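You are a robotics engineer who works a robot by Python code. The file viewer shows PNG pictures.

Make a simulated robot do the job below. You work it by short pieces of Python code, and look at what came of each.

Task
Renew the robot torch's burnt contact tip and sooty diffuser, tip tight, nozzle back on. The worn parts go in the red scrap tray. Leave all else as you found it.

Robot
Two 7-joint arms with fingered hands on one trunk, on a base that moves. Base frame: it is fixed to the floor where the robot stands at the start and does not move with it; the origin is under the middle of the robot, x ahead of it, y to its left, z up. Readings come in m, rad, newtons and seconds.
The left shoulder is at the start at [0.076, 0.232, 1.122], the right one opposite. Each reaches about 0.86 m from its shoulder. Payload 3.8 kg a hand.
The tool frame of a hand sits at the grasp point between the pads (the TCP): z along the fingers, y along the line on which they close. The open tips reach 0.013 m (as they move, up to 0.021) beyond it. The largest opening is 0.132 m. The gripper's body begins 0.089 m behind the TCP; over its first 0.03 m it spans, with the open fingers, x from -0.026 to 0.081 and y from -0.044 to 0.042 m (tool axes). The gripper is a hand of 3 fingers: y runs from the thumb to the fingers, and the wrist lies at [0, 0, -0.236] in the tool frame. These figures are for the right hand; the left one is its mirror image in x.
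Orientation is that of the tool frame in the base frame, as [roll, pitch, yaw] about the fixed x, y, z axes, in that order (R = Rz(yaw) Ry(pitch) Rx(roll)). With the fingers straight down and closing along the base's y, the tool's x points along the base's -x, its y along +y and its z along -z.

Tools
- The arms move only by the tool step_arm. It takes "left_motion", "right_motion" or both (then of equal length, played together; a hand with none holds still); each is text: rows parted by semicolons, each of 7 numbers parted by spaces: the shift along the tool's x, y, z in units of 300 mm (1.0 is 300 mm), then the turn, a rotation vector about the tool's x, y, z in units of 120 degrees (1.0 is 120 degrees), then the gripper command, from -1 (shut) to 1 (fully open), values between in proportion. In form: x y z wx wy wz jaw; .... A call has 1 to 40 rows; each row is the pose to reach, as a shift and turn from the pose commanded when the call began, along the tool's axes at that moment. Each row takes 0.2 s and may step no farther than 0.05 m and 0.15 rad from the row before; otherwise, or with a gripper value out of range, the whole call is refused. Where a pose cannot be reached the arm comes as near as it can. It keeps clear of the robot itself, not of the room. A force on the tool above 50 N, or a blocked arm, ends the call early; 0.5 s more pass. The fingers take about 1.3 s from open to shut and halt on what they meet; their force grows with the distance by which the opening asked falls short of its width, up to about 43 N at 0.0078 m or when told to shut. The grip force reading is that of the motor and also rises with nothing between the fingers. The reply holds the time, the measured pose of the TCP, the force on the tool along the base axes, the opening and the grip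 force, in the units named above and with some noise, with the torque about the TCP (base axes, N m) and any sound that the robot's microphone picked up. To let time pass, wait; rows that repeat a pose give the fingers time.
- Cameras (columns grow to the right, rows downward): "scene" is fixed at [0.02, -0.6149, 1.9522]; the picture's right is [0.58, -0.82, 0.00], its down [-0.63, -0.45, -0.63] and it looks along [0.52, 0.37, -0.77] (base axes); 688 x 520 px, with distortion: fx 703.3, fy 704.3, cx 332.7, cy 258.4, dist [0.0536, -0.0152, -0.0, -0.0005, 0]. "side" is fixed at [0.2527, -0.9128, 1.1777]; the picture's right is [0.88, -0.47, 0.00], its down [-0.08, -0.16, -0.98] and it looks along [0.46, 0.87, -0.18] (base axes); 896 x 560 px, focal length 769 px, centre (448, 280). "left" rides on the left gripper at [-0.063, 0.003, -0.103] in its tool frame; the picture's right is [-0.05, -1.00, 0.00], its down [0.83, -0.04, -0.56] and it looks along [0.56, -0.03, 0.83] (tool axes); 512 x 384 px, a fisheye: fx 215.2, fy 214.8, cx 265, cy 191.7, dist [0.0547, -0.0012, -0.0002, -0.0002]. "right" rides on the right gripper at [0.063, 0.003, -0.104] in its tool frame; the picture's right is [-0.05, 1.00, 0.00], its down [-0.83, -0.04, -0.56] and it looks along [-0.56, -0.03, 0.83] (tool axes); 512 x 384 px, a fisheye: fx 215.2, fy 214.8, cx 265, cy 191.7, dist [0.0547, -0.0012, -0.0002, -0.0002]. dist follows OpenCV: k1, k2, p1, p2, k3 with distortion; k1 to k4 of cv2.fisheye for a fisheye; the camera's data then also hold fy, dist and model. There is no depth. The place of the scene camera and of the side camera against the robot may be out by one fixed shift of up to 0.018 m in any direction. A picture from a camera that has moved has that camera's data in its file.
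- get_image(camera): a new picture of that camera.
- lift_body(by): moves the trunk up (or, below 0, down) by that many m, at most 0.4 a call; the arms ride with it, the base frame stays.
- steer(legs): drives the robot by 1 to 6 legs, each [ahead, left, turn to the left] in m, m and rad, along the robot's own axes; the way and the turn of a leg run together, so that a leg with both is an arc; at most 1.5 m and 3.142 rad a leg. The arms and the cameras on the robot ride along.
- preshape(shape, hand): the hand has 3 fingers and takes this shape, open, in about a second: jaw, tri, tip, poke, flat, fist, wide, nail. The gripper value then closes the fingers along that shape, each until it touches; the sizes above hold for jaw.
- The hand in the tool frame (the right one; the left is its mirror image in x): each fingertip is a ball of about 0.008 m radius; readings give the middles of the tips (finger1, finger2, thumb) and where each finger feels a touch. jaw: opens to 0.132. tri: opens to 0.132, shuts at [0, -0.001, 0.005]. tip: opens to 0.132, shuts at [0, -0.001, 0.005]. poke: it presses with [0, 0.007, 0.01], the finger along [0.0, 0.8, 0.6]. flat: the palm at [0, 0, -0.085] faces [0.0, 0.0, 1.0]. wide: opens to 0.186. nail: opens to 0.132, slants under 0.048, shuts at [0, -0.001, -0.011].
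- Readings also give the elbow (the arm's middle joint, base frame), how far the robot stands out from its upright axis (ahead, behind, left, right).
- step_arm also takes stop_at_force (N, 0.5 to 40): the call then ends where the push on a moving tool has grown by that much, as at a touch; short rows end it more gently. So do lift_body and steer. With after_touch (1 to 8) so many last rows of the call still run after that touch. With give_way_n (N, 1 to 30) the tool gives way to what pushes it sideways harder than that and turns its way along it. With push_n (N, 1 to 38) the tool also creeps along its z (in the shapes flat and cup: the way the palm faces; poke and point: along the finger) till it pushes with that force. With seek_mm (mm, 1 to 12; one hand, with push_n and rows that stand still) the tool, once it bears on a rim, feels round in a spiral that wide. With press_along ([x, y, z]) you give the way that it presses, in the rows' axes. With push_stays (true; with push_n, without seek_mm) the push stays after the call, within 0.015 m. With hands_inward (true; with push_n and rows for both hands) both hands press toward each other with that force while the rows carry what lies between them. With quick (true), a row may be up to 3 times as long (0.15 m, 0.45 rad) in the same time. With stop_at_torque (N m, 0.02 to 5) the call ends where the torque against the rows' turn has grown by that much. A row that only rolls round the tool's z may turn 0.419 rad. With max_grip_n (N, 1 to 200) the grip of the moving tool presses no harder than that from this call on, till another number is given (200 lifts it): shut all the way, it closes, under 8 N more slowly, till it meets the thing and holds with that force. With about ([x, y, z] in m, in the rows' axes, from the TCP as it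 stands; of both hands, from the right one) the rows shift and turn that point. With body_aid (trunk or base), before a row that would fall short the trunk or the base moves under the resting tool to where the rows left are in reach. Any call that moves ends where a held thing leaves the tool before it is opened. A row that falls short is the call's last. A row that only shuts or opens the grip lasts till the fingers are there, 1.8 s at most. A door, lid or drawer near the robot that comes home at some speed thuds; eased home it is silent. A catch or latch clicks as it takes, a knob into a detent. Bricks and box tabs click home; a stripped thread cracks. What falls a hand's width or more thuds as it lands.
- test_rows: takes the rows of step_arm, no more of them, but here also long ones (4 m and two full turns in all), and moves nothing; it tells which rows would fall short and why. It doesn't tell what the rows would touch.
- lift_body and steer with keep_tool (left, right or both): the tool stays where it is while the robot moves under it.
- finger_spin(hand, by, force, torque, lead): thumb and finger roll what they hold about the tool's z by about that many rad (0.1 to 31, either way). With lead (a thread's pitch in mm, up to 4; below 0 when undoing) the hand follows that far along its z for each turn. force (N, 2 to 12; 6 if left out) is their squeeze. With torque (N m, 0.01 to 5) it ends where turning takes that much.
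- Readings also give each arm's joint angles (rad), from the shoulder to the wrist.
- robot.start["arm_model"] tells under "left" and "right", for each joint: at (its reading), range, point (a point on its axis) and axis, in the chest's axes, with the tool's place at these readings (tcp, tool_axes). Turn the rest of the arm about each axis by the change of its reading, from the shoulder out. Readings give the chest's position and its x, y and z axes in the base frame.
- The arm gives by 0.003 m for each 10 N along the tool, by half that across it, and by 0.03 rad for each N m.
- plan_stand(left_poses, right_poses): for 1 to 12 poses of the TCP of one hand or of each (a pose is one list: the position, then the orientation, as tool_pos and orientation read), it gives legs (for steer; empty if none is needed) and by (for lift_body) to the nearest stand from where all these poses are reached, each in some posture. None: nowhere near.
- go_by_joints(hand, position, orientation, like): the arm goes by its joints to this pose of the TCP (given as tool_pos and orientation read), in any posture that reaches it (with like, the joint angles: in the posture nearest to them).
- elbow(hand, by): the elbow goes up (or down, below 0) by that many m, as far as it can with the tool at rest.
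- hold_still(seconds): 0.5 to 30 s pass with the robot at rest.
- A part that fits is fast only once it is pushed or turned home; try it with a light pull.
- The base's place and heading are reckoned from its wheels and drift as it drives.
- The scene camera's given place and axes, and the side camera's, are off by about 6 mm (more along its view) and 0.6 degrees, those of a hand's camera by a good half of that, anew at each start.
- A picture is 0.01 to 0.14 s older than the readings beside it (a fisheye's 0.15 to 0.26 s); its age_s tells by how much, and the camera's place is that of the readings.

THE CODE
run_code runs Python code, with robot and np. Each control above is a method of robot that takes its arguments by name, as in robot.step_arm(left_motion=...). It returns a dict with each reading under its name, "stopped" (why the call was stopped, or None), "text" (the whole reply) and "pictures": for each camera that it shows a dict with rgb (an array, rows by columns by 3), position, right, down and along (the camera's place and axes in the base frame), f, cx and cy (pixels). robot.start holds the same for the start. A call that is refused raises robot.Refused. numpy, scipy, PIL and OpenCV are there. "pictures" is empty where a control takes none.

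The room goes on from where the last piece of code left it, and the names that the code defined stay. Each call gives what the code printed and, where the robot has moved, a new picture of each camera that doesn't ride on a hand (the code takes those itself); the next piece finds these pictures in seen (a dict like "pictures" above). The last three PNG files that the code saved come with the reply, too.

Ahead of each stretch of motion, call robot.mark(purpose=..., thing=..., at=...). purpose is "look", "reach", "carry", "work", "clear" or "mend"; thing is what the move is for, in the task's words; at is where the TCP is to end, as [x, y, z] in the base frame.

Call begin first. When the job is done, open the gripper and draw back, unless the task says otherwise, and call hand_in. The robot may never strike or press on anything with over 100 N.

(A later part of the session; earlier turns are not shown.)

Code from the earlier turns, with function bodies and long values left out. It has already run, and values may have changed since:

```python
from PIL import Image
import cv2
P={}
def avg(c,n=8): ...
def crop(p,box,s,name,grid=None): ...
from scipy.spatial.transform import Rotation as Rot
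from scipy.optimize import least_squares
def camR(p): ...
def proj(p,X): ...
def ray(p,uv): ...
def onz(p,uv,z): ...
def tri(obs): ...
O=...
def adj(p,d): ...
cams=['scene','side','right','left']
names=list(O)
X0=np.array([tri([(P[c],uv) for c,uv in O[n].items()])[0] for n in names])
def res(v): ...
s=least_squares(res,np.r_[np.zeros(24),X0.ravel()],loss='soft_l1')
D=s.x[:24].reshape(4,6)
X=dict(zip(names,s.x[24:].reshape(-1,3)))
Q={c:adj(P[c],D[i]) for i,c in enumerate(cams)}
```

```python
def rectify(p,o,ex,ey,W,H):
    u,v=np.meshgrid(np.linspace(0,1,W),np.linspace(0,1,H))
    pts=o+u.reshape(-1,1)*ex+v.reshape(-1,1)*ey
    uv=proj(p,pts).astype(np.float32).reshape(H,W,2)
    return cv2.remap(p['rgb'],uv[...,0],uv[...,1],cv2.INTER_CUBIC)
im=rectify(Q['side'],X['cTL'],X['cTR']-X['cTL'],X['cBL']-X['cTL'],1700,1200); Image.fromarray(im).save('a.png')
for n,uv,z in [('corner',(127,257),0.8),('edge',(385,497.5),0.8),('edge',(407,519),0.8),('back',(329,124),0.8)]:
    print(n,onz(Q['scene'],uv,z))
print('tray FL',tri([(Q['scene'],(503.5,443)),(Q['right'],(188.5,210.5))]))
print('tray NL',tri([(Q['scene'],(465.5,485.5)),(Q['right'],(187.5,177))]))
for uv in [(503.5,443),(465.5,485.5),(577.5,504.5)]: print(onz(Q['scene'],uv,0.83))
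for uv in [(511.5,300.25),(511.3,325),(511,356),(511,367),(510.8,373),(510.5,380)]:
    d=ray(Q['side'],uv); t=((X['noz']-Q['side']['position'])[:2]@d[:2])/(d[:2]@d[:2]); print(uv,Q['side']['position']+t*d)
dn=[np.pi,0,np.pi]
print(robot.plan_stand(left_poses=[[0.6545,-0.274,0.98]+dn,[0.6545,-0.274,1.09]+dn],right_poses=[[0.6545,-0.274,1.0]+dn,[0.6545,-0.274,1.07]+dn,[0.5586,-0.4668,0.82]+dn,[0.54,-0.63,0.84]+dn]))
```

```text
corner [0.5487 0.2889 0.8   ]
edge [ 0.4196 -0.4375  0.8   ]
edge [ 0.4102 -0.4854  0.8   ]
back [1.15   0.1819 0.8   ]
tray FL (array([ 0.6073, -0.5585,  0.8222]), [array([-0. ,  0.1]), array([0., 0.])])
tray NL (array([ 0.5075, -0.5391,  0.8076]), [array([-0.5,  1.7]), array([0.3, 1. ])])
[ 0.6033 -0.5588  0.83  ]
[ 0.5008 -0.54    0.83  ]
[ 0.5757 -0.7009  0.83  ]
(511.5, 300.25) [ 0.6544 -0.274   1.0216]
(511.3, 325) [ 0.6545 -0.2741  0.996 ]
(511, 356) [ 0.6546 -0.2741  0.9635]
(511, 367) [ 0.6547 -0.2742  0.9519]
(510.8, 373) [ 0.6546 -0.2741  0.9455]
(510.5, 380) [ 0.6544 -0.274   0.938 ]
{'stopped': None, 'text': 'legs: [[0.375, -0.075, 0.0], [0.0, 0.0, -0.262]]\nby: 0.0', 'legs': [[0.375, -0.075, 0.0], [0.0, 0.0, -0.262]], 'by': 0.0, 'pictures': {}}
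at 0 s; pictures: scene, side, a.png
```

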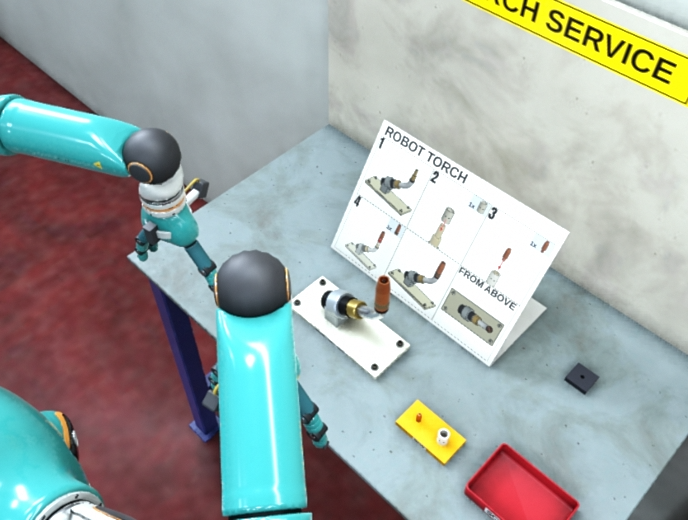

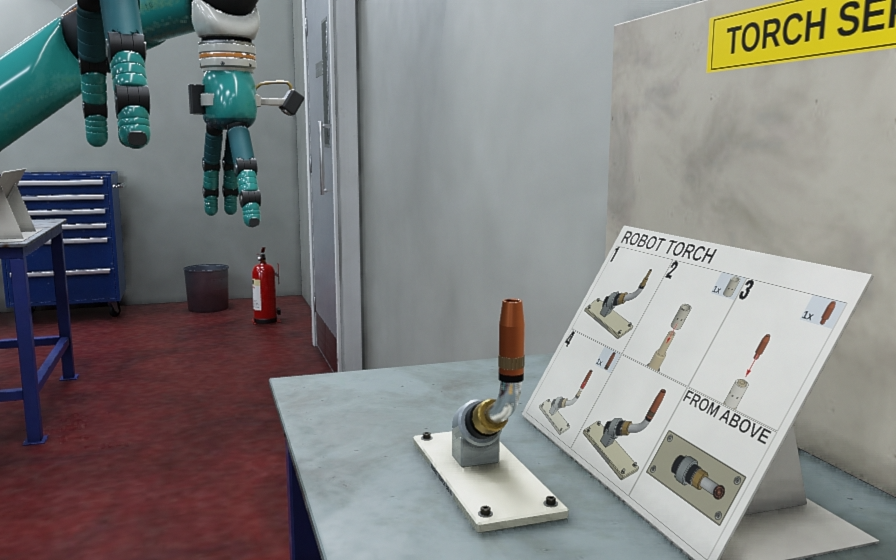

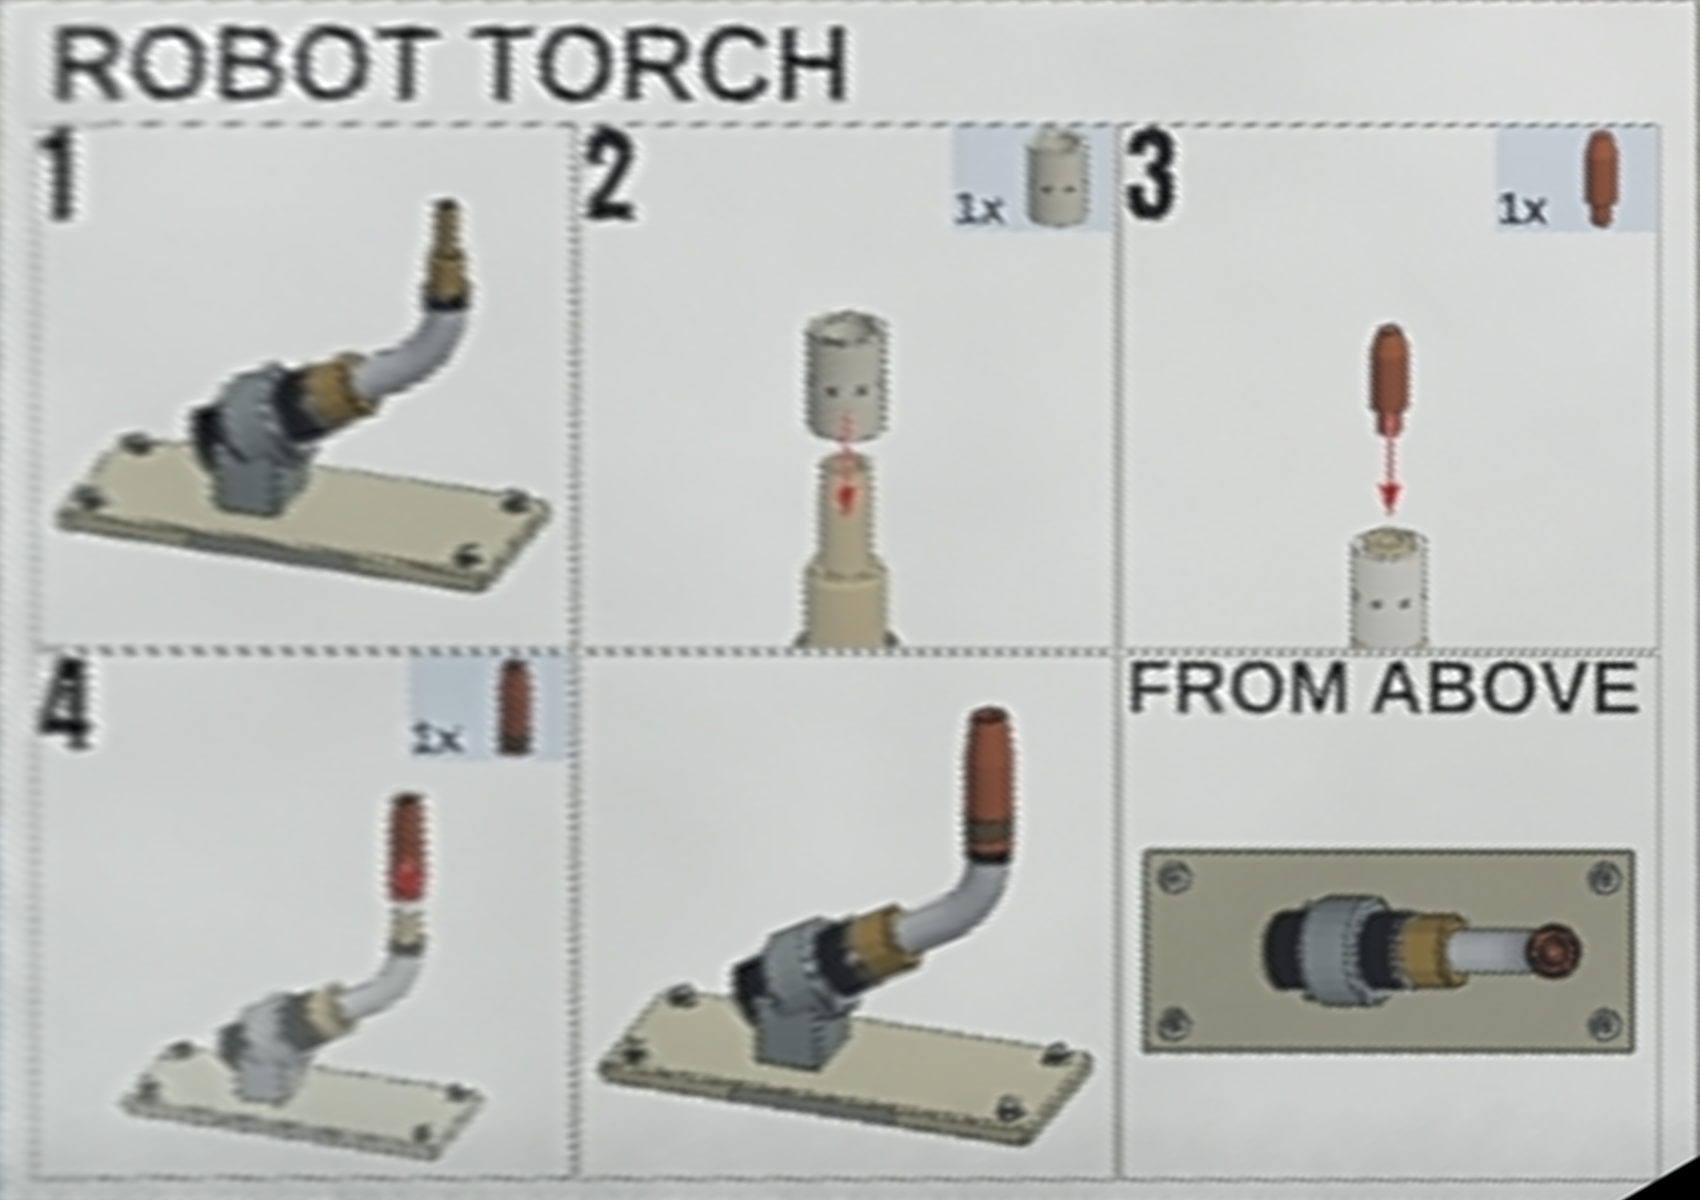

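```python
AM=robot.start['arm_model']
def fk_chest(h,q,full=False):
    m=AM[h]; R=np.eye(3); t=np.zeros(3); pts=[];axs=[]
    for i in range(7):
        a=np.array(m['axis'][i]); a=a/np.linalg.norm(a); p=np.array(m['point'][i])
        pts.append(R@p+t); axs.append(R@a)
        Ri=Rot.from_rotvec(a*(q[i]-m['at'][i])).as_matrix()
        t=t+R@(p-Ri@p); R=R@Ri
    tcp=R@np.array(m['tcp'])+t; T=R@np.array(m['tool_axes']).T
    return (tcp,T,np.array(pts),np.array(axs)) if full else (tcp,T)
def Rz(a): return Rot.from_euler('z',a).as_matrix()
def Rdown(yaw): return Rot.from_euler('xyz',[np.pi,0,np.pi+yaw]).as_matrix()
C0=np.array(robot.start['chest position']); CA=np.array(robot.start['chest axes']).T
def chest(b): return np.array([b[0],b[1],0])+Rz(b[2])@(C0-[0.003,0.0025,0]), Rz(b[2])@CA
def ik(h,b,pos,R,q0):
    c,A=chest(b); pc=A.T@(np.array(pos)-c); Rc=A.T@R; rg=np.array(AM[h]['range']); q0=np.clip(q0,rg[:,0]+0.031,rg[:,1]-0.031)
    def f(q):
        t,T=fk_chest(h,q); return np.r_[(t-pc)*100,Rot.from_matrix(T@Rc.T).as_rotvec()*20,(q-q0)*0.03]
    s=least_squares(f,q0,bounds=(rg[:,0]+0.03,rg[:,1]-0.03)); r=f(s.x)
    pts=fk_chest(h,s.x,True)[2]
    return s.x,np.linalg.norm(r[:3])/100,np.linalg.norm(r[3:6])/20,c+A@pts[3]
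for h in ('left','right'):
    t,T=fk_chest(h,robot.start[h+'_joint angles']); print(C0+CA@t)
for b in [(0.15,-0.25,-0.18),(0.19,-0.27,-0.18),(0.19,-0.33,0.0),(0.2,-0.2,-0.3)]:
    print('stand',b)
    for h,pos in [('left',(0.6545,-0.274,0.98)),('left',(0.6545,-0.274,1.08)),('right',(0.6545,-0.274,1.06)),('right',(0.6545,-0.274,0.98)),('right',(0.5586,-0.4668,0.82)),('right',(0.54,-0.63,0.84))]:
        q,e,a,el=ik(h,b,pos,Rdown(b[2]),np.array(robot.start[h+'_joint angles']))
        print(h,pos,np.round(q,2),round(e,4),round(a,3),el)
```

```text
[ 0.4378 -0.0381  1.1054]
[ 0.2998 -0.321   1.1883]
stand (0.15, -0.25, -0.18)
left (0.6545, -0.274, 0.98) [ 2.38  0.91 -1.71  1.64 -1.12  1.4  -0.43] 0.0 0.0 [0.5551 0.0053 1.2556]
left (0.6545, -0.274, 1.08) [ 2.5   0.9  -1.63  1.48 -1.01  1.6  -0.5 ] 0.0 0.0 [ 0.5364 -0.0005  1.291 ]
right (0.6545, -0.274, 1.06) [-0.72  2.54  1.57  1.94 -1.13  0.97  2.8 ] 0.1133 0.57 [ 0.3359 -0.7098  1.2527]
right (0.6545, -0.274, 0.98) [-0.89  2.54  1.57  2.01 -1.29  0.88  2.84] 0.1191 0.557 [ 0.3464 -0.7189  1.2222]
right (0.5586, -0.4668, 0.82) [-1.12  2.54  1.41  2.01 -1.51  1.05  2.77] 0.0274 0.141 [ 0.3517 -0.7335  1.1724]
right (0.54, -0.63, 0.84) [-0.52  2.54  0.56  1.87 -1.05  0.85  2.23] 0.0 0.0 [ 0.3217 -0.7151  1.2622]
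stand (0.19, -0.27, -0.18)
left (0.6545, -0.274, 0.98) [ 2.4   1.   -1.7   1.84 -1.12  1.37 -0.33] 0.0 0.0 [0.5854 0.013  1.2642]
left (0.6545, -0.274, 1.08) [ 2.53  1.   -1.62  1.69 -0.99  1.58 -0.4 ] 0.0 0.0 [0.5655 0.0109 1.2983]
right (0.6545, -0.274, 1.06) [-0.68  2.54  1.57  2.01 -1.1   0.97  2.87] 0.1104 0.555 [ 0.3723 -0.7274  1.2603]
right (0.6545, -0.274, 0.98) [-0.85  2.54  1.57  2.09 -1.27  0.88  2.91] 0.1167 0.546 [ 0.3847 -0.7371  1.2283]
right (0.5586, -0.4668, 0.82) [-1.12  2.54  1.42  2.13 -1.55  1.06  2.91] 0.0247 0.128 [ 0.3917 -0.7534  1.1727]
right (0.54, -0.63, 0.84) [-0.39  2.54  0.44  2.06 -1.1   0.77  2.35] 0.0 0.0 [ 0.3473 -0.7309  1.2817]
stand (0.19, -0.33, 0.0)
left (0.6545, -0.274, 0.98) [ 2.41  0.92 -1.7   1.77 -1.11  1.37 -0.32] 0.0 0.0 [ 0.5374 -0.003   1.2639]
left (0.6545, -0.274, 1.08) [ 2.53  0.93 -1.62  1.62 -0.98  1.57 -0.39] 0.0 0.0 [ 0.5176 -0.0087  1.2991]
right (0.6545, -0.274, 1.06) [-0.68  2.54  1.57  1.98 -1.09  1.02  2.84] 0.0995 0.516 [ 0.4516 -0.7476  1.2595]
right (0.6545, -0.274, 0.98) [-0.86  2.54  1.57  2.06 -1.26  0.93  2.88] 0.1048 0.508 [ 0.4654 -0.7548  1.2278]
right (0.5586, -0.4668, 0.82) [-1.12  2.54  1.42  2.2  -1.57  1.1   2.97] 0.0167 0.088 [ 0.475  -0.7695  1.1726]
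right (0.54, -0.63, 0.84) [-0.24  2.39  0.33  2.29 -1.29  0.79  2.52] 0.0 0.0 [ 0.3902 -0.7904  1.2796]
stand (0.2, -0.2, -0.3)
left (0.6545, -0.274, 0.98) [ 2.41  0.95 -1.7   1.82 -1.12  1.36 -0.3 ] 0.0 0.0 [0.6272 0.0197 1.2654]
left (0.6545, -0.274, 1.08) [ 2.54  0.96 -1.61  1.67 -0.98  1.57 -0.38] 0.0 0.0 [0.6066 0.0207 1.3001]
right (0.6545, -0.274, 1.06) [-0.67  2.54  1.57  2.   -1.09  1.01  2.86] 0.1017 0.524 [ 0.3259 -0.6757  1.261 ]
right (0.6545, -0.274, 0.98) [-0.85  2.54  1.57  2.08 -1.26  0.91  2.9 ] 0.1073 0.516 [ 0.3372 -0.6868  1.229 ]
right (0.5586, -0.4668, 0.82) [-1.12  2.54  1.41  2.05 -1.52  1.08  2.81] 0.0198 0.104 [ 0.3423 -0.7041  1.1724]
right (0.54, -0.63, 0.84) [-0.51  2.54  0.53  1.87 -1.03  0.84  2.2 ] 0.0 0.0 [ 0.3131 -0.682   1.2642]
at 0 s; pictures: none, as the robot has not moved
```

```python
rng=np.random.default_rng(0)
b=(0.16,-0.25,-0.18)
def margin(h,q):
    rg=np.array(AM[h]['range']); return np.min(np.minimum(q-rg[:,0],rg[:,1]-q))
q0=np.array(robot.start['right_joint angles'])
for yaw in (-0.18,0.4,0.9,1.39):
  print('yaw',yaw)
  for pos in [(0.6545,-0.274,1.03),(0.5586,-0.4668,0.82),(0.54,-0.63,0.84)]:
    for seed in (q0,np.array([2.0,1.2,1.5,1.7,1.0,1.4,0.4]),np.array([1.5,0.9,1.0,1.7,1.0,1.4,0.4])):
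        q,e,a,el=ik('right',b,pos,Rdown(yaw),seed)
        print(pos,np.round(q,2),round(e,3),round(margin('right',q),2),el)
```

```text
yaw -0.18
(0.6545, -0.274, 1.03) [-0.77  2.54  1.57  1.98 -1.18  0.95  2.82] 0.111 0.03 [ 0.3496 -0.7125  1.2436]
(0.6545, -0.274, 1.03) [ 2.83 -0.37  2.54  1.04  1.15  1.72  1.64] 0.019 0.03 [ 0.3951 -0.2748  1.2448]
(0.6545, -0.274, 1.03) [ 2.08  0.5  -0.99  1.56 -1.57  1.87 -2.97] 0.032 0.03 [ 0.5104 -0.54    1.161 ]
(0.5586, -0.4668, 0.82) [-1.12  2.54  1.41  2.03 -1.52  1.06  2.8 ] 0.025 0.03 [ 0.3617 -0.7335  1.1724]
(0.5586, -0.4668, 0.82) [ 2.56 -0.37  2.54  1.92  1.47  1.28  0.66] 0.027 0.03 [ 0.4384 -0.2945  1.1833]
(0.5586, -0.4668, 0.82) [ 2.56 -0.37  2.54  1.92  1.47  1.28  0.66] 0.027 0.03 [ 0.4384 -0.2945  1.1833]
(0.54, -0.63, 0.84) [-0.48  2.54  0.51  1.91 -1.04  0.82  2.24] 0.0 0.03 [ 0.327  -0.7139  1.2688]
(0.54, -0.63, 0.84) [ 2.31 -0.27  2.16  2.04  1.57  1.35  0.29] 0.0 0.13 [ 0.4785 -0.3447  1.1416]
(0.54, -0.63, 0.84) [ 2.05 -0.37  1.83  2.05  1.7   1.61  0.31] 0.0 0.03 [ 0.473  -0.3387  1.067 ]
yaw 0.4
(0.6545, -0.274, 1.03) [-0.77  2.54  1.57  1.98 -1.18  0.95  2.24] 0.111 0.03 [ 0.3496 -0.7125  1.2436]
(0.6545, -0.274, 1.03) [ 2.83 -0.37  2.54  1.04  1.15  1.72  1.06] 0.019 0.03 [ 0.3951 -0.2748  1.2448]
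(0.6545, -0.274, 1.03) [ 2.83 -0.37  2.54  1.04  1.15  1.72  1.06] 0.019 0.03 [ 0.3951 -0.2748  1.2448]
(0.5586, -0.4668, 0.82) [-1.12  2.54  1.41  2.03 -1.52  1.06  2.22] 0.025 0.03 [ 0.3617 -0.7335  1.1724]
(0.5586, -0.4668, 0.82) [ 2.56 -0.37  2.54  1.92  1.47  1.28  0.08] 0.027 0.03 [ 0.4384 -0.2945  1.1833]
(0.5586, -0.4668, 0.82) [ 2.56 -0.37  2.54  1.92  1.47  1.28  0.08] 0.027 0.03 [ 0.4384 -0.2945  1.1833]
(0.54, -0.63, 0.84) [-0.48  2.54  0.51  1.91 -1.04  0.82  1.66] 0.0 0.03 [ 0.327  -0.7139  1.2688]
(0.54, -0.63, 0.84) [ 2.31 -0.27  2.16  2.04  1.57  1.35 -0.29] 0.0 0.13 [ 0.4785 -0.3447  1.1417]
(0.54, -0.63, 0.84) [ 2.05 -0.37  1.83  2.05  1.7   1.61 -0.27] 0.0 0.03 [ 0.473  -0.3387  1.067 ]
yaw 0.9
(0.6545, -0.274, 1.03) [-0.77  2.54  1.57  1.98 -1.18  0.95  1.74] 0.111 0.03 [ 0.3496 -0.7125  1.2436]
(0.6545, -0.274, 1.03) [ 2.83 -0.37  2.54  1.04  1.15  1.72  0.56] 0.019 0.03 [ 0.3951 -0.2748  1.2448]
(0.6545, -0.274, 1.03) [ 2.83 -0.37  2.54  1.04  1.15  1.72  0.56] 0.019 0.03 [ 0.3951 -0.2748  1.2448]
(0.5586, -0.4668, 0.82) [-1.12  2.54  1.41  2.03 -1.52  1.06  1.72] 0.025 0.03 [ 0.3617 -0.7335  1.1724]
(0.5586, -0.4668, 0.82) [ 2.56 -0.37  2.54  1.92  1.47  1.28 -0.42] 0.027 0.03 [ 0.4384 -0.2945  1.1833]
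(0.5586, -0.4668, 0.82) [ 2.56 -0.37  2.54  1.92  1.47  1.28 -0.42] 0.027 0.03 [ 0.4384 -0.2945  1.1833]
(0.54, -0.63, 0.84) [-0.5   2.52  0.54  1.91 -1.07  0.84  1.17] 0.0 0.05 [ 0.3251 -0.7185  1.2647]
(0.54, -0.63, 0.84) [ 2.31 -0.27  2.17  2.04  1.57  1.35 -0.79] 0.0 0.13 [ 0.4785 -0.3447  1.1419]
(0.54, -0.63, 0.84) [ 2.05 -0.37  1.83  2.05  1.7   1.61 -0.77] 0.0 0.03 [ 0.473  -0.3387  1.0671]
yaw 1.39
(0.6545, -0.274, 1.03) [-0.77  2.54  1.57  1.98 -1.18  0.95  1.25] 0.111 0.03 [ 0.3496 -0.7125  1.2436]
(0.6545, -0.274, 1.03) [ 2.83 -0.37  2.54  1.04  1.15  1.72  0.07] 0.019 0.03 [ 0.3951 -0.2748  1.2448]
(0.6545, -0.274, 1.03) [ 2.83 -0.37  2.54  1.04  1.15  1.72  0.07] 0.019 0.03 [ 0.3951 -0.2748  1.2448]
(0.5586, -0.4668, 0.82) [-1.12  2.54  1.41  2.03 -1.52  1.06  1.23] 0.025 0.03 [ 0.3617 -0.7335  1.1724]
(0.5586, -0.4668, 0.82) [ 2.56 -0.37  2.54  1.92  1.47  1.28 -0.91] 0.027 0.03 [ 0.4384 -0.2945  1.1833]
(0.5586, -0.4668, 0.82) [ 2.56 -0.37  2.54  1.92  1.47  1.28 -0.91] 0.027 0.03 [ 0.4384 -0.2945  1.1833]
(0.54, -0.63, 0.84) [-0.52  2.5   0.58  1.91 -1.09  0.86  0.7 ] 0.0 0.07 [ 0.3232 -0.7233  1.26  ]
(0.54, -0.63, 0.84) [ 2.31 -0.27  2.17  2.04  1.57  1.35 -1.28] 0.0 0.14 [ 0.4785 -0.3448  1.1424]
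(0.54, -0.63, 0.84) [ 2.05 -0.37  1.83  2.05  1.7   1.61 -1.26] 0.0 0.03 [ 0.473  -0.3387  1.0671]
at 0 s; pictures: none, as the robot has not moved
```

```python
for b in [(0.16,-0.25,-0.18),(0.16,-0.18,-0.18)]:
 for yaw in (1.0,1.57,2.2):
  print(b,'yaw',yaw)
  for pos in [(0.6545,-0.274,1.06),(0.6545,-0.274,0.98),(0.5586,-0.4668,0.82),(0.54,-0.63,0.84),(0.46,-0.62,1.19)]:
    q,e,a,el=ik('right',b,pos,Rdown(yaw),np.array([2.2,1.0,-1.5,1.7,-1.1,1.4,1.2]))
    print(pos,np.round(q,2),round(e,3),round(margin('right',q),2),el)
```

```text
(0.16, -0.25, -0.18) yaw 1.0
(0.6545, -0.274, 1.06) [ 2.47  0.53 -1.54  1.22 -1.04  1.61  1.59] 0.0 0.4 [ 0.4766 -0.5131  1.2711]
(0.6545, -0.274, 0.98) [ 2.36  0.53 -1.59  1.35 -1.13  1.46  1.65] 0.0 0.55 [ 0.4916 -0.5239  1.237 ]
(0.5586, -0.4668, 0.82) [ 2.    1.1  -1.69  2.06 -1.55  1.21  1.76] 0.0 0.45 [ 0.4275 -0.714   1.162 ]
(0.54, -0.63, 0.84) [ 1.96  1.54 -1.72  2.05 -1.48  1.21  1.28] 0.0 0.46 [ 0.3095 -0.7908  1.1787]
(0.46, -0.62, 1.19) [ 2.94  1.63 -1.8   1.83 -0.89  1.98  1.25] 0.003 0.03 [ 0.2383 -0.7676  1.2866]
(0.16, -0.25, -0.18) yaw 1.57
(0.6545, -0.274, 1.06) [ 2.44  0.53 -1.48  1.22 -1.09  1.64  1.04] 0.0 0.37 [ 0.4812 -0.5153  1.2619]
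(0.6545, -0.274, 0.98) [ 2.33  0.53 -1.53  1.35 -1.18  1.5   1.1 ] 0.0 0.51 [ 0.4951 -0.5268  1.2271]
(0.5586, -0.4668, 0.82) [ 1.99  1.1  -1.68  2.06 -1.55  1.21  1.19] 0.0 0.45 [ 0.4274 -0.7143  1.1611]
(0.54, -0.63, 0.84) [ 1.95  1.54 -1.71  2.05 -1.48  1.21  0.71] 0.0 0.46 [ 0.3093 -0.7911  1.1776]
(0.46, -0.62, 1.19) [ 2.94  1.63 -1.8   1.83 -0.89  1.98  0.68] 0.003 0.03 [ 0.2383 -0.7676  1.2866]
(0.16, -0.25, -0.18) yaw 2.2
(0.6545, -0.274, 1.06) [ 2.4   0.52 -1.42  1.22 -1.14  1.68  0.42] 0.0 0.33 [ 0.4852 -0.5167  1.2532]
(0.6545, -0.274, 0.98) [ 2.29  0.53 -1.48  1.35 -1.22  1.53  0.48] 0.0 0.48 [ 0.498  -0.5288  1.2181]
(0.5586, -0.4668, 0.82) [ 1.99  1.1  -1.68  2.06 -1.55  1.21  0.56] 0.0 0.45 [ 0.4273 -0.7146  1.1603]
(0.54, -0.63, 0.84) [ 1.94  1.54 -1.69  2.05 -1.48  1.22  0.09] 0.0 0.46 [ 0.309  -0.7915  1.1765]
(0.46, -0.62, 1.19) [ 2.94  1.63 -1.8   1.83 -0.89  1.98  0.05] 0.003 0.03 [ 0.2383 -0.7676  1.2866]
(0.16, -0.18, -0.18) yaw 1.0
(0.6545, -0.274, 1.06) [ 2.44  0.72 -1.55  1.37 -1.06  1.6   1.54] 0.0 0.4 [ 0.4652 -0.5042  1.272 ]
(0.6545, -0.274, 0.98) [ 2.33  0.72 -1.6   1.49 -1.16  1.46  1.6 ] 0.0 0.55 [ 0.4786 -0.5149  1.2382]
(0.5586, -0.4668, 0.82) [ 1.96  1.28 -1.71  2.06 -1.53  1.19  1.57] 0.0 0.46 [ 0.3831 -0.6829  1.1656]
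(0.54, -0.63, 0.84) [ 1.93  1.64 -1.74  1.93 -1.43  1.2   1.04] 0.0 0.59 [ 0.2781 -0.7312  1.1794]
(0.46, -0.62, 1.19) [ 2.94  1.75 -1.86  1.76 -1.03  1.98  1.04] 0.02 0.03 [ 0.2163 -0.7149  1.2593]
(0.16, -0.18, -0.18) yaw 1.57
(0.6545, -0.274, 1.06) [ 2.4   0.72 -1.48  1.37 -1.11  1.64  0.99] 0.0 0.36 [ 0.4699 -0.5068  1.2618]
(0.6545, -0.274, 0.98) [ 2.29  0.72 -1.54  1.49 -1.2   1.5   1.05] 0.0 0.51 [ 0.4818 -0.5179  1.2279]
(0.5586, -0.4668, 0.82) [ 1.96  1.28 -1.7   2.06 -1.54  1.2   1.  ] 0.0 0.46 [ 0.3829 -0.6832  1.1647]
(0.54, -0.63, 0.84) [ 1.92  1.64 -1.72  1.93 -1.43  1.21  0.47] 0.0 0.59 [ 0.2779 -0.7314  1.1785]
(0.46, -0.62, 1.19) [ 2.94  1.75 -1.86  1.76 -1.03  1.98  0.47] 0.02 0.03 [ 0.2163 -0.7149  1.2593]
(0.16, -0.18, -0.18) yaw 2.2
(0.6545, -0.274, 1.06) [ 2.36  0.71 -1.42  1.37 -1.15  1.68  0.38] 0.0 0.33 [ 0.4743 -0.5085  1.2521]
(0.6545, -0.274, 0.98) [ 2.25  0.72 -1.48  1.49 -1.23  1.53  0.43] 0.0 0.48 [ 0.4846 -0.5201  1.2185]
(0.5586, -0.4668, 0.82) [ 1.95  1.28 -1.69  2.06 -1.54  1.2   0.37] 0.0 0.46 [ 0.3827 -0.6836  1.1637]
(0.54, -0.63, 0.84) [ 1.9   1.64 -1.71  1.93 -1.43  1.21 -0.16] 0.0 0.59 [ 0.2776 -0.7317  1.1776]
(0.46, -0.62, 1.19) [ 2.94  1.75 -1.86  1.76 -1.03  1.98 -0.16] 0.02 0.03 [ 0.2163 -0.7149  1.2593]
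at 0 s; pictures: none, as the robot has not moved
```

```python
crop(P['left'],(140,100,360,340),5,'a.png',10)
crop(P['right'],(250,0,512,180),5,'b.png',10)
for uv in [(237,134),(271,135),(226,160),(274,162),(250,232)]:
    print(uv,[onz(Q['left'],uv,z)[:2] for z in (0,0.1,0.3,0.5,0.75)])
print(tri([(Q['left'],(271,135)),(Q['right'],(296,35))]))
```

```text
(237, 134) [array([0.09 , 0.104]), array([0.1239, 0.0926]), array([0.1917, 0.0698]), array([0.2595, 0.0471]), array([0.3443, 0.0186])]
(271, 135) [array([ 0.0933, -0.0951]), array([ 0.1269, -0.09  ]), array([ 0.1942, -0.0799]), array([ 0.2614, -0.0697]), array([ 0.3455, -0.057 ])]
(226, 160) [array([-0.0829,  0.1737]), array([-0.0347,  0.1565]), array([0.0617, 0.1223]), array([0.1581, 0.088 ]), array([0.2786, 0.0451])]
(274, 162) [array([-0.082, -0.126]), array([-0.0339, -0.1184]), array([ 0.0624, -0.1031]), array([ 0.1586, -0.0878]), array([ 0.2789, -0.0688])]
(250, 232) [array([-0.6937,  0.0131]), array([-0.595 ,  0.0092]), array([-0.3976,  0.0015]), array([-0.2002, -0.0062]), array([ 0.0466, -0.0159])]
(array([ 0.0633, -0.1119, -0.1194]), [array([ 1.8, -1.4]), array([ 1.8, -1.5])])
at 0 s; pictures: a.png, b.png
```

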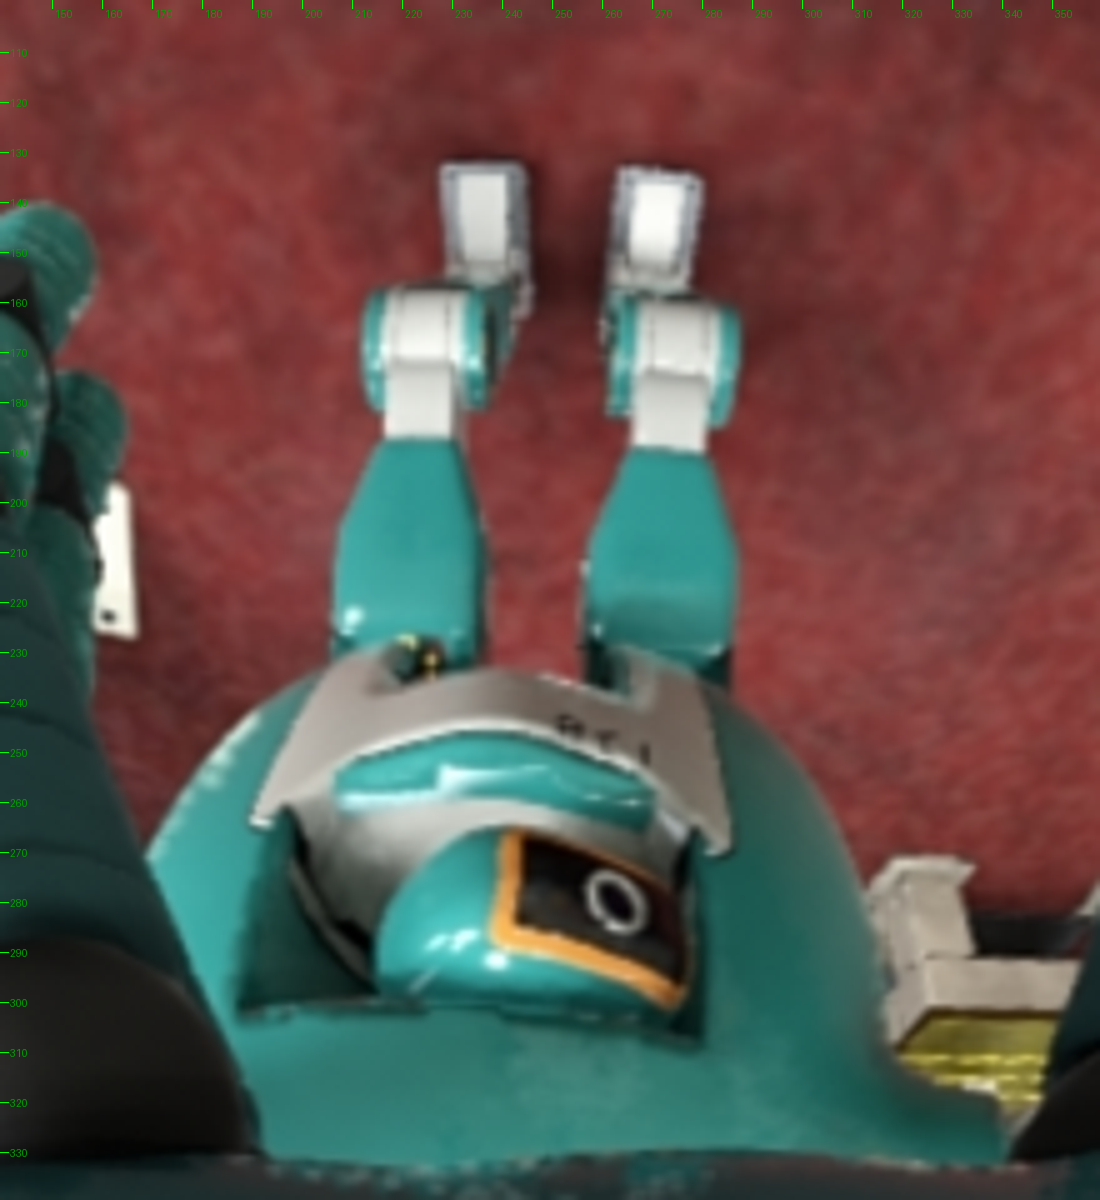

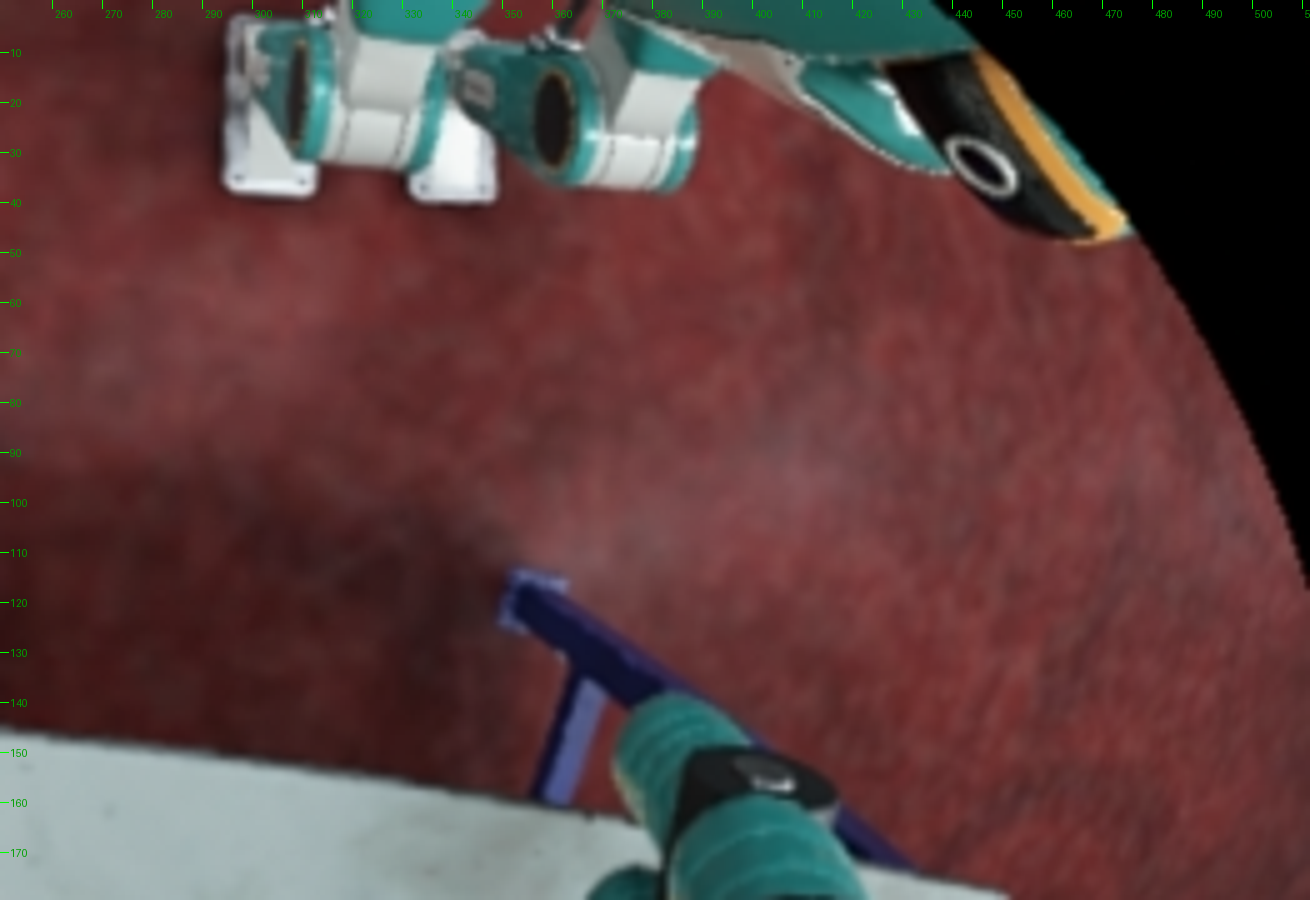

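```python
def show(r,h=None):
    for l in r['text'].split('\n'):
        if h and l.startswith({'left':'right','right':'left'}[h]): continue
        if l.startswith(('chest','stands','trunk')) and h: continue
        print(l)
robot.mark(purpose='reach',thing='nozzle',at=[0.59,-0.31,1.105])
r=robot.steer(legs=[[0.18,-0.185,-0.17]]); show(r); LAST=r
P1={c:avg(c,4) for c in ('left','right')}
Image.fromarray(P1['left']['rgb']).resize((1024,768),Image.BICUBIC).save('a.png')
Image.fromarray(P1['right']['rgb']).resize((1024,768),Image.BICUBIC).save('b.png')
```

```text
time_s: 2.4
left_tool_pos: [0.5852, -0.3131, 1.1068]
left_orientation: [-3.14, 0.0, 2.969]
left_force: [-1.3, 0.8, 0.5]
left_torque: [-0.03, -0.04, -0.01]
left_grip_width: 0.1319
left_finger_force: 0.1
left_shape: jaw
left_fingertips: [[-0.0116, 0.074, 0.0048], [0.0124, 0.0733, 0.005], [0.0002, -0.0746, 0.0041]]
left_joint angles: [2.611, 0.681, -1.571, 1.456, -0.913, 1.593, -0.276]
left_elbow: [0.5303, -0.0201, 1.3164]
right_tool_pos: [0.3991, -0.5683, 1.1894]
right_orientation: [3.141, 0.002, 2.966]
right_force: [0.0, -0.2, 0.0]
right_torque: [-0.06, -0.02, 0.01]
right_grip_width: 0.132
right_finger_force: 0.1
right_shape: jaw
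right_fingertips: [[0.0117, 0.0743, 0.0045], [-0.0114, 0.0744, 0.0053], [-0.0008, -0.075, 0.0038]]
right_joint angles: [0.757, 2.285, 0.351, 1.876, -0.658, 1.904, 2.272]
right_elbow: [0.1527, -0.6898, 1.3062]
trunk travel left (down, up): [-0.4, 0.082]
robot x, y, heading: [0.1605, -0.1994, -0.168]
stands out: [0.524, 0.28, 0.309, 0.563]
chest position: [0.1925, -0.2046, 1.1013]
chest axes: [[0.9012, -0.1593, -0.4031], [0.1737, 0.9848, -0.0007], [0.397, -0.0694, 0.9152]]
at 2 s; pictures: scene, side, a.png, b.png
```

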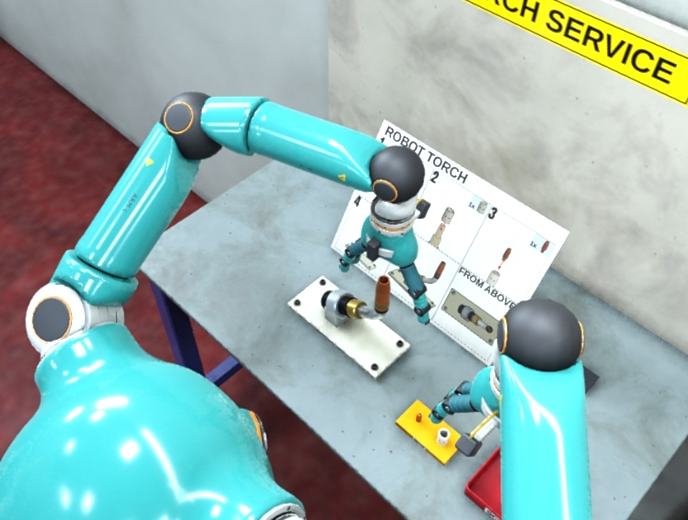

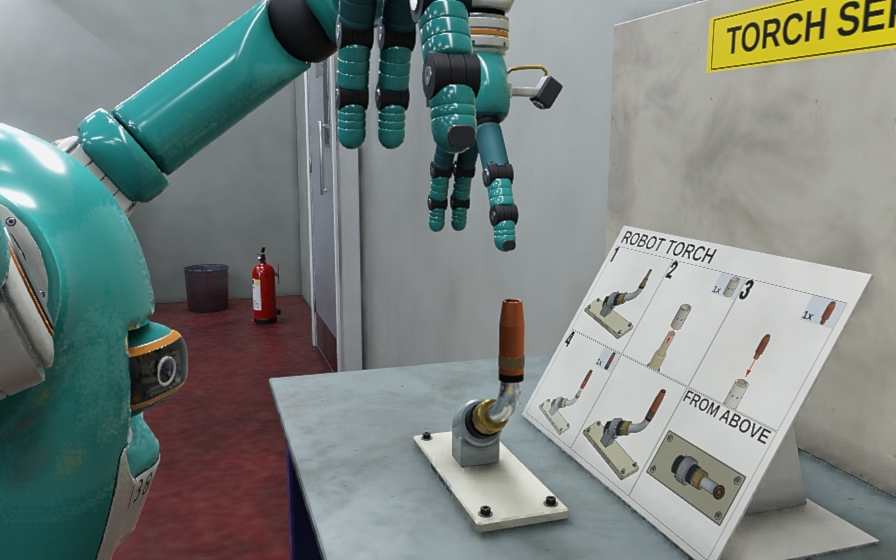

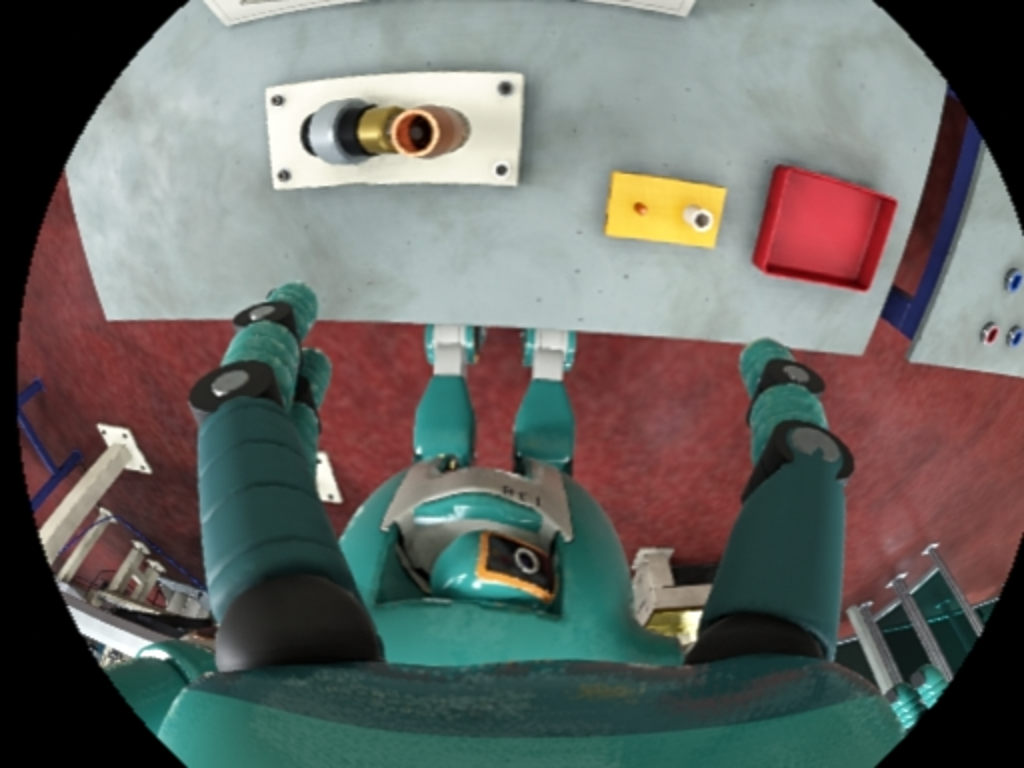

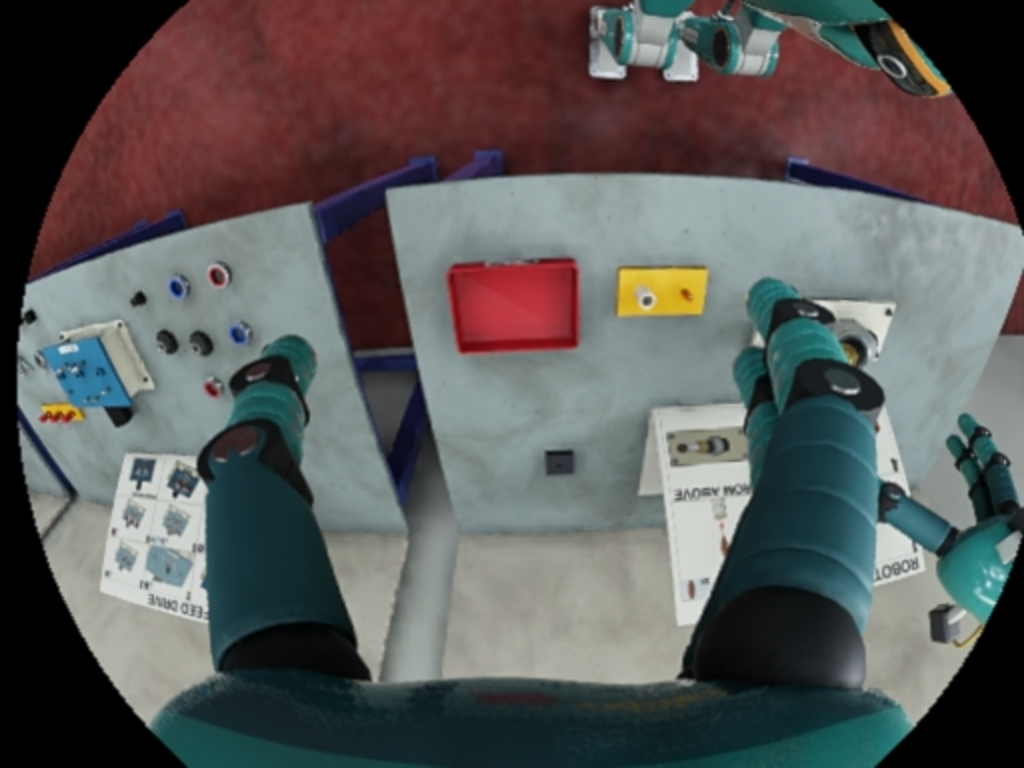

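```python
P1['side']=avg('side',4); P1['scene']=avg('scene',4)
crop(P1['left'],(125,25,275,105),9,'a.png',10)
crop(P1['left'],(295,75,455,155),9,'b.png',10)
crop(P1['right'],(215,120,365,245),9,'c.png',10)
print(P1['left']['position'])
```

```text
[ 0.6464 -0.3206  1.2089]
at 2 s; pictures: a.png, b.png, c.png
```

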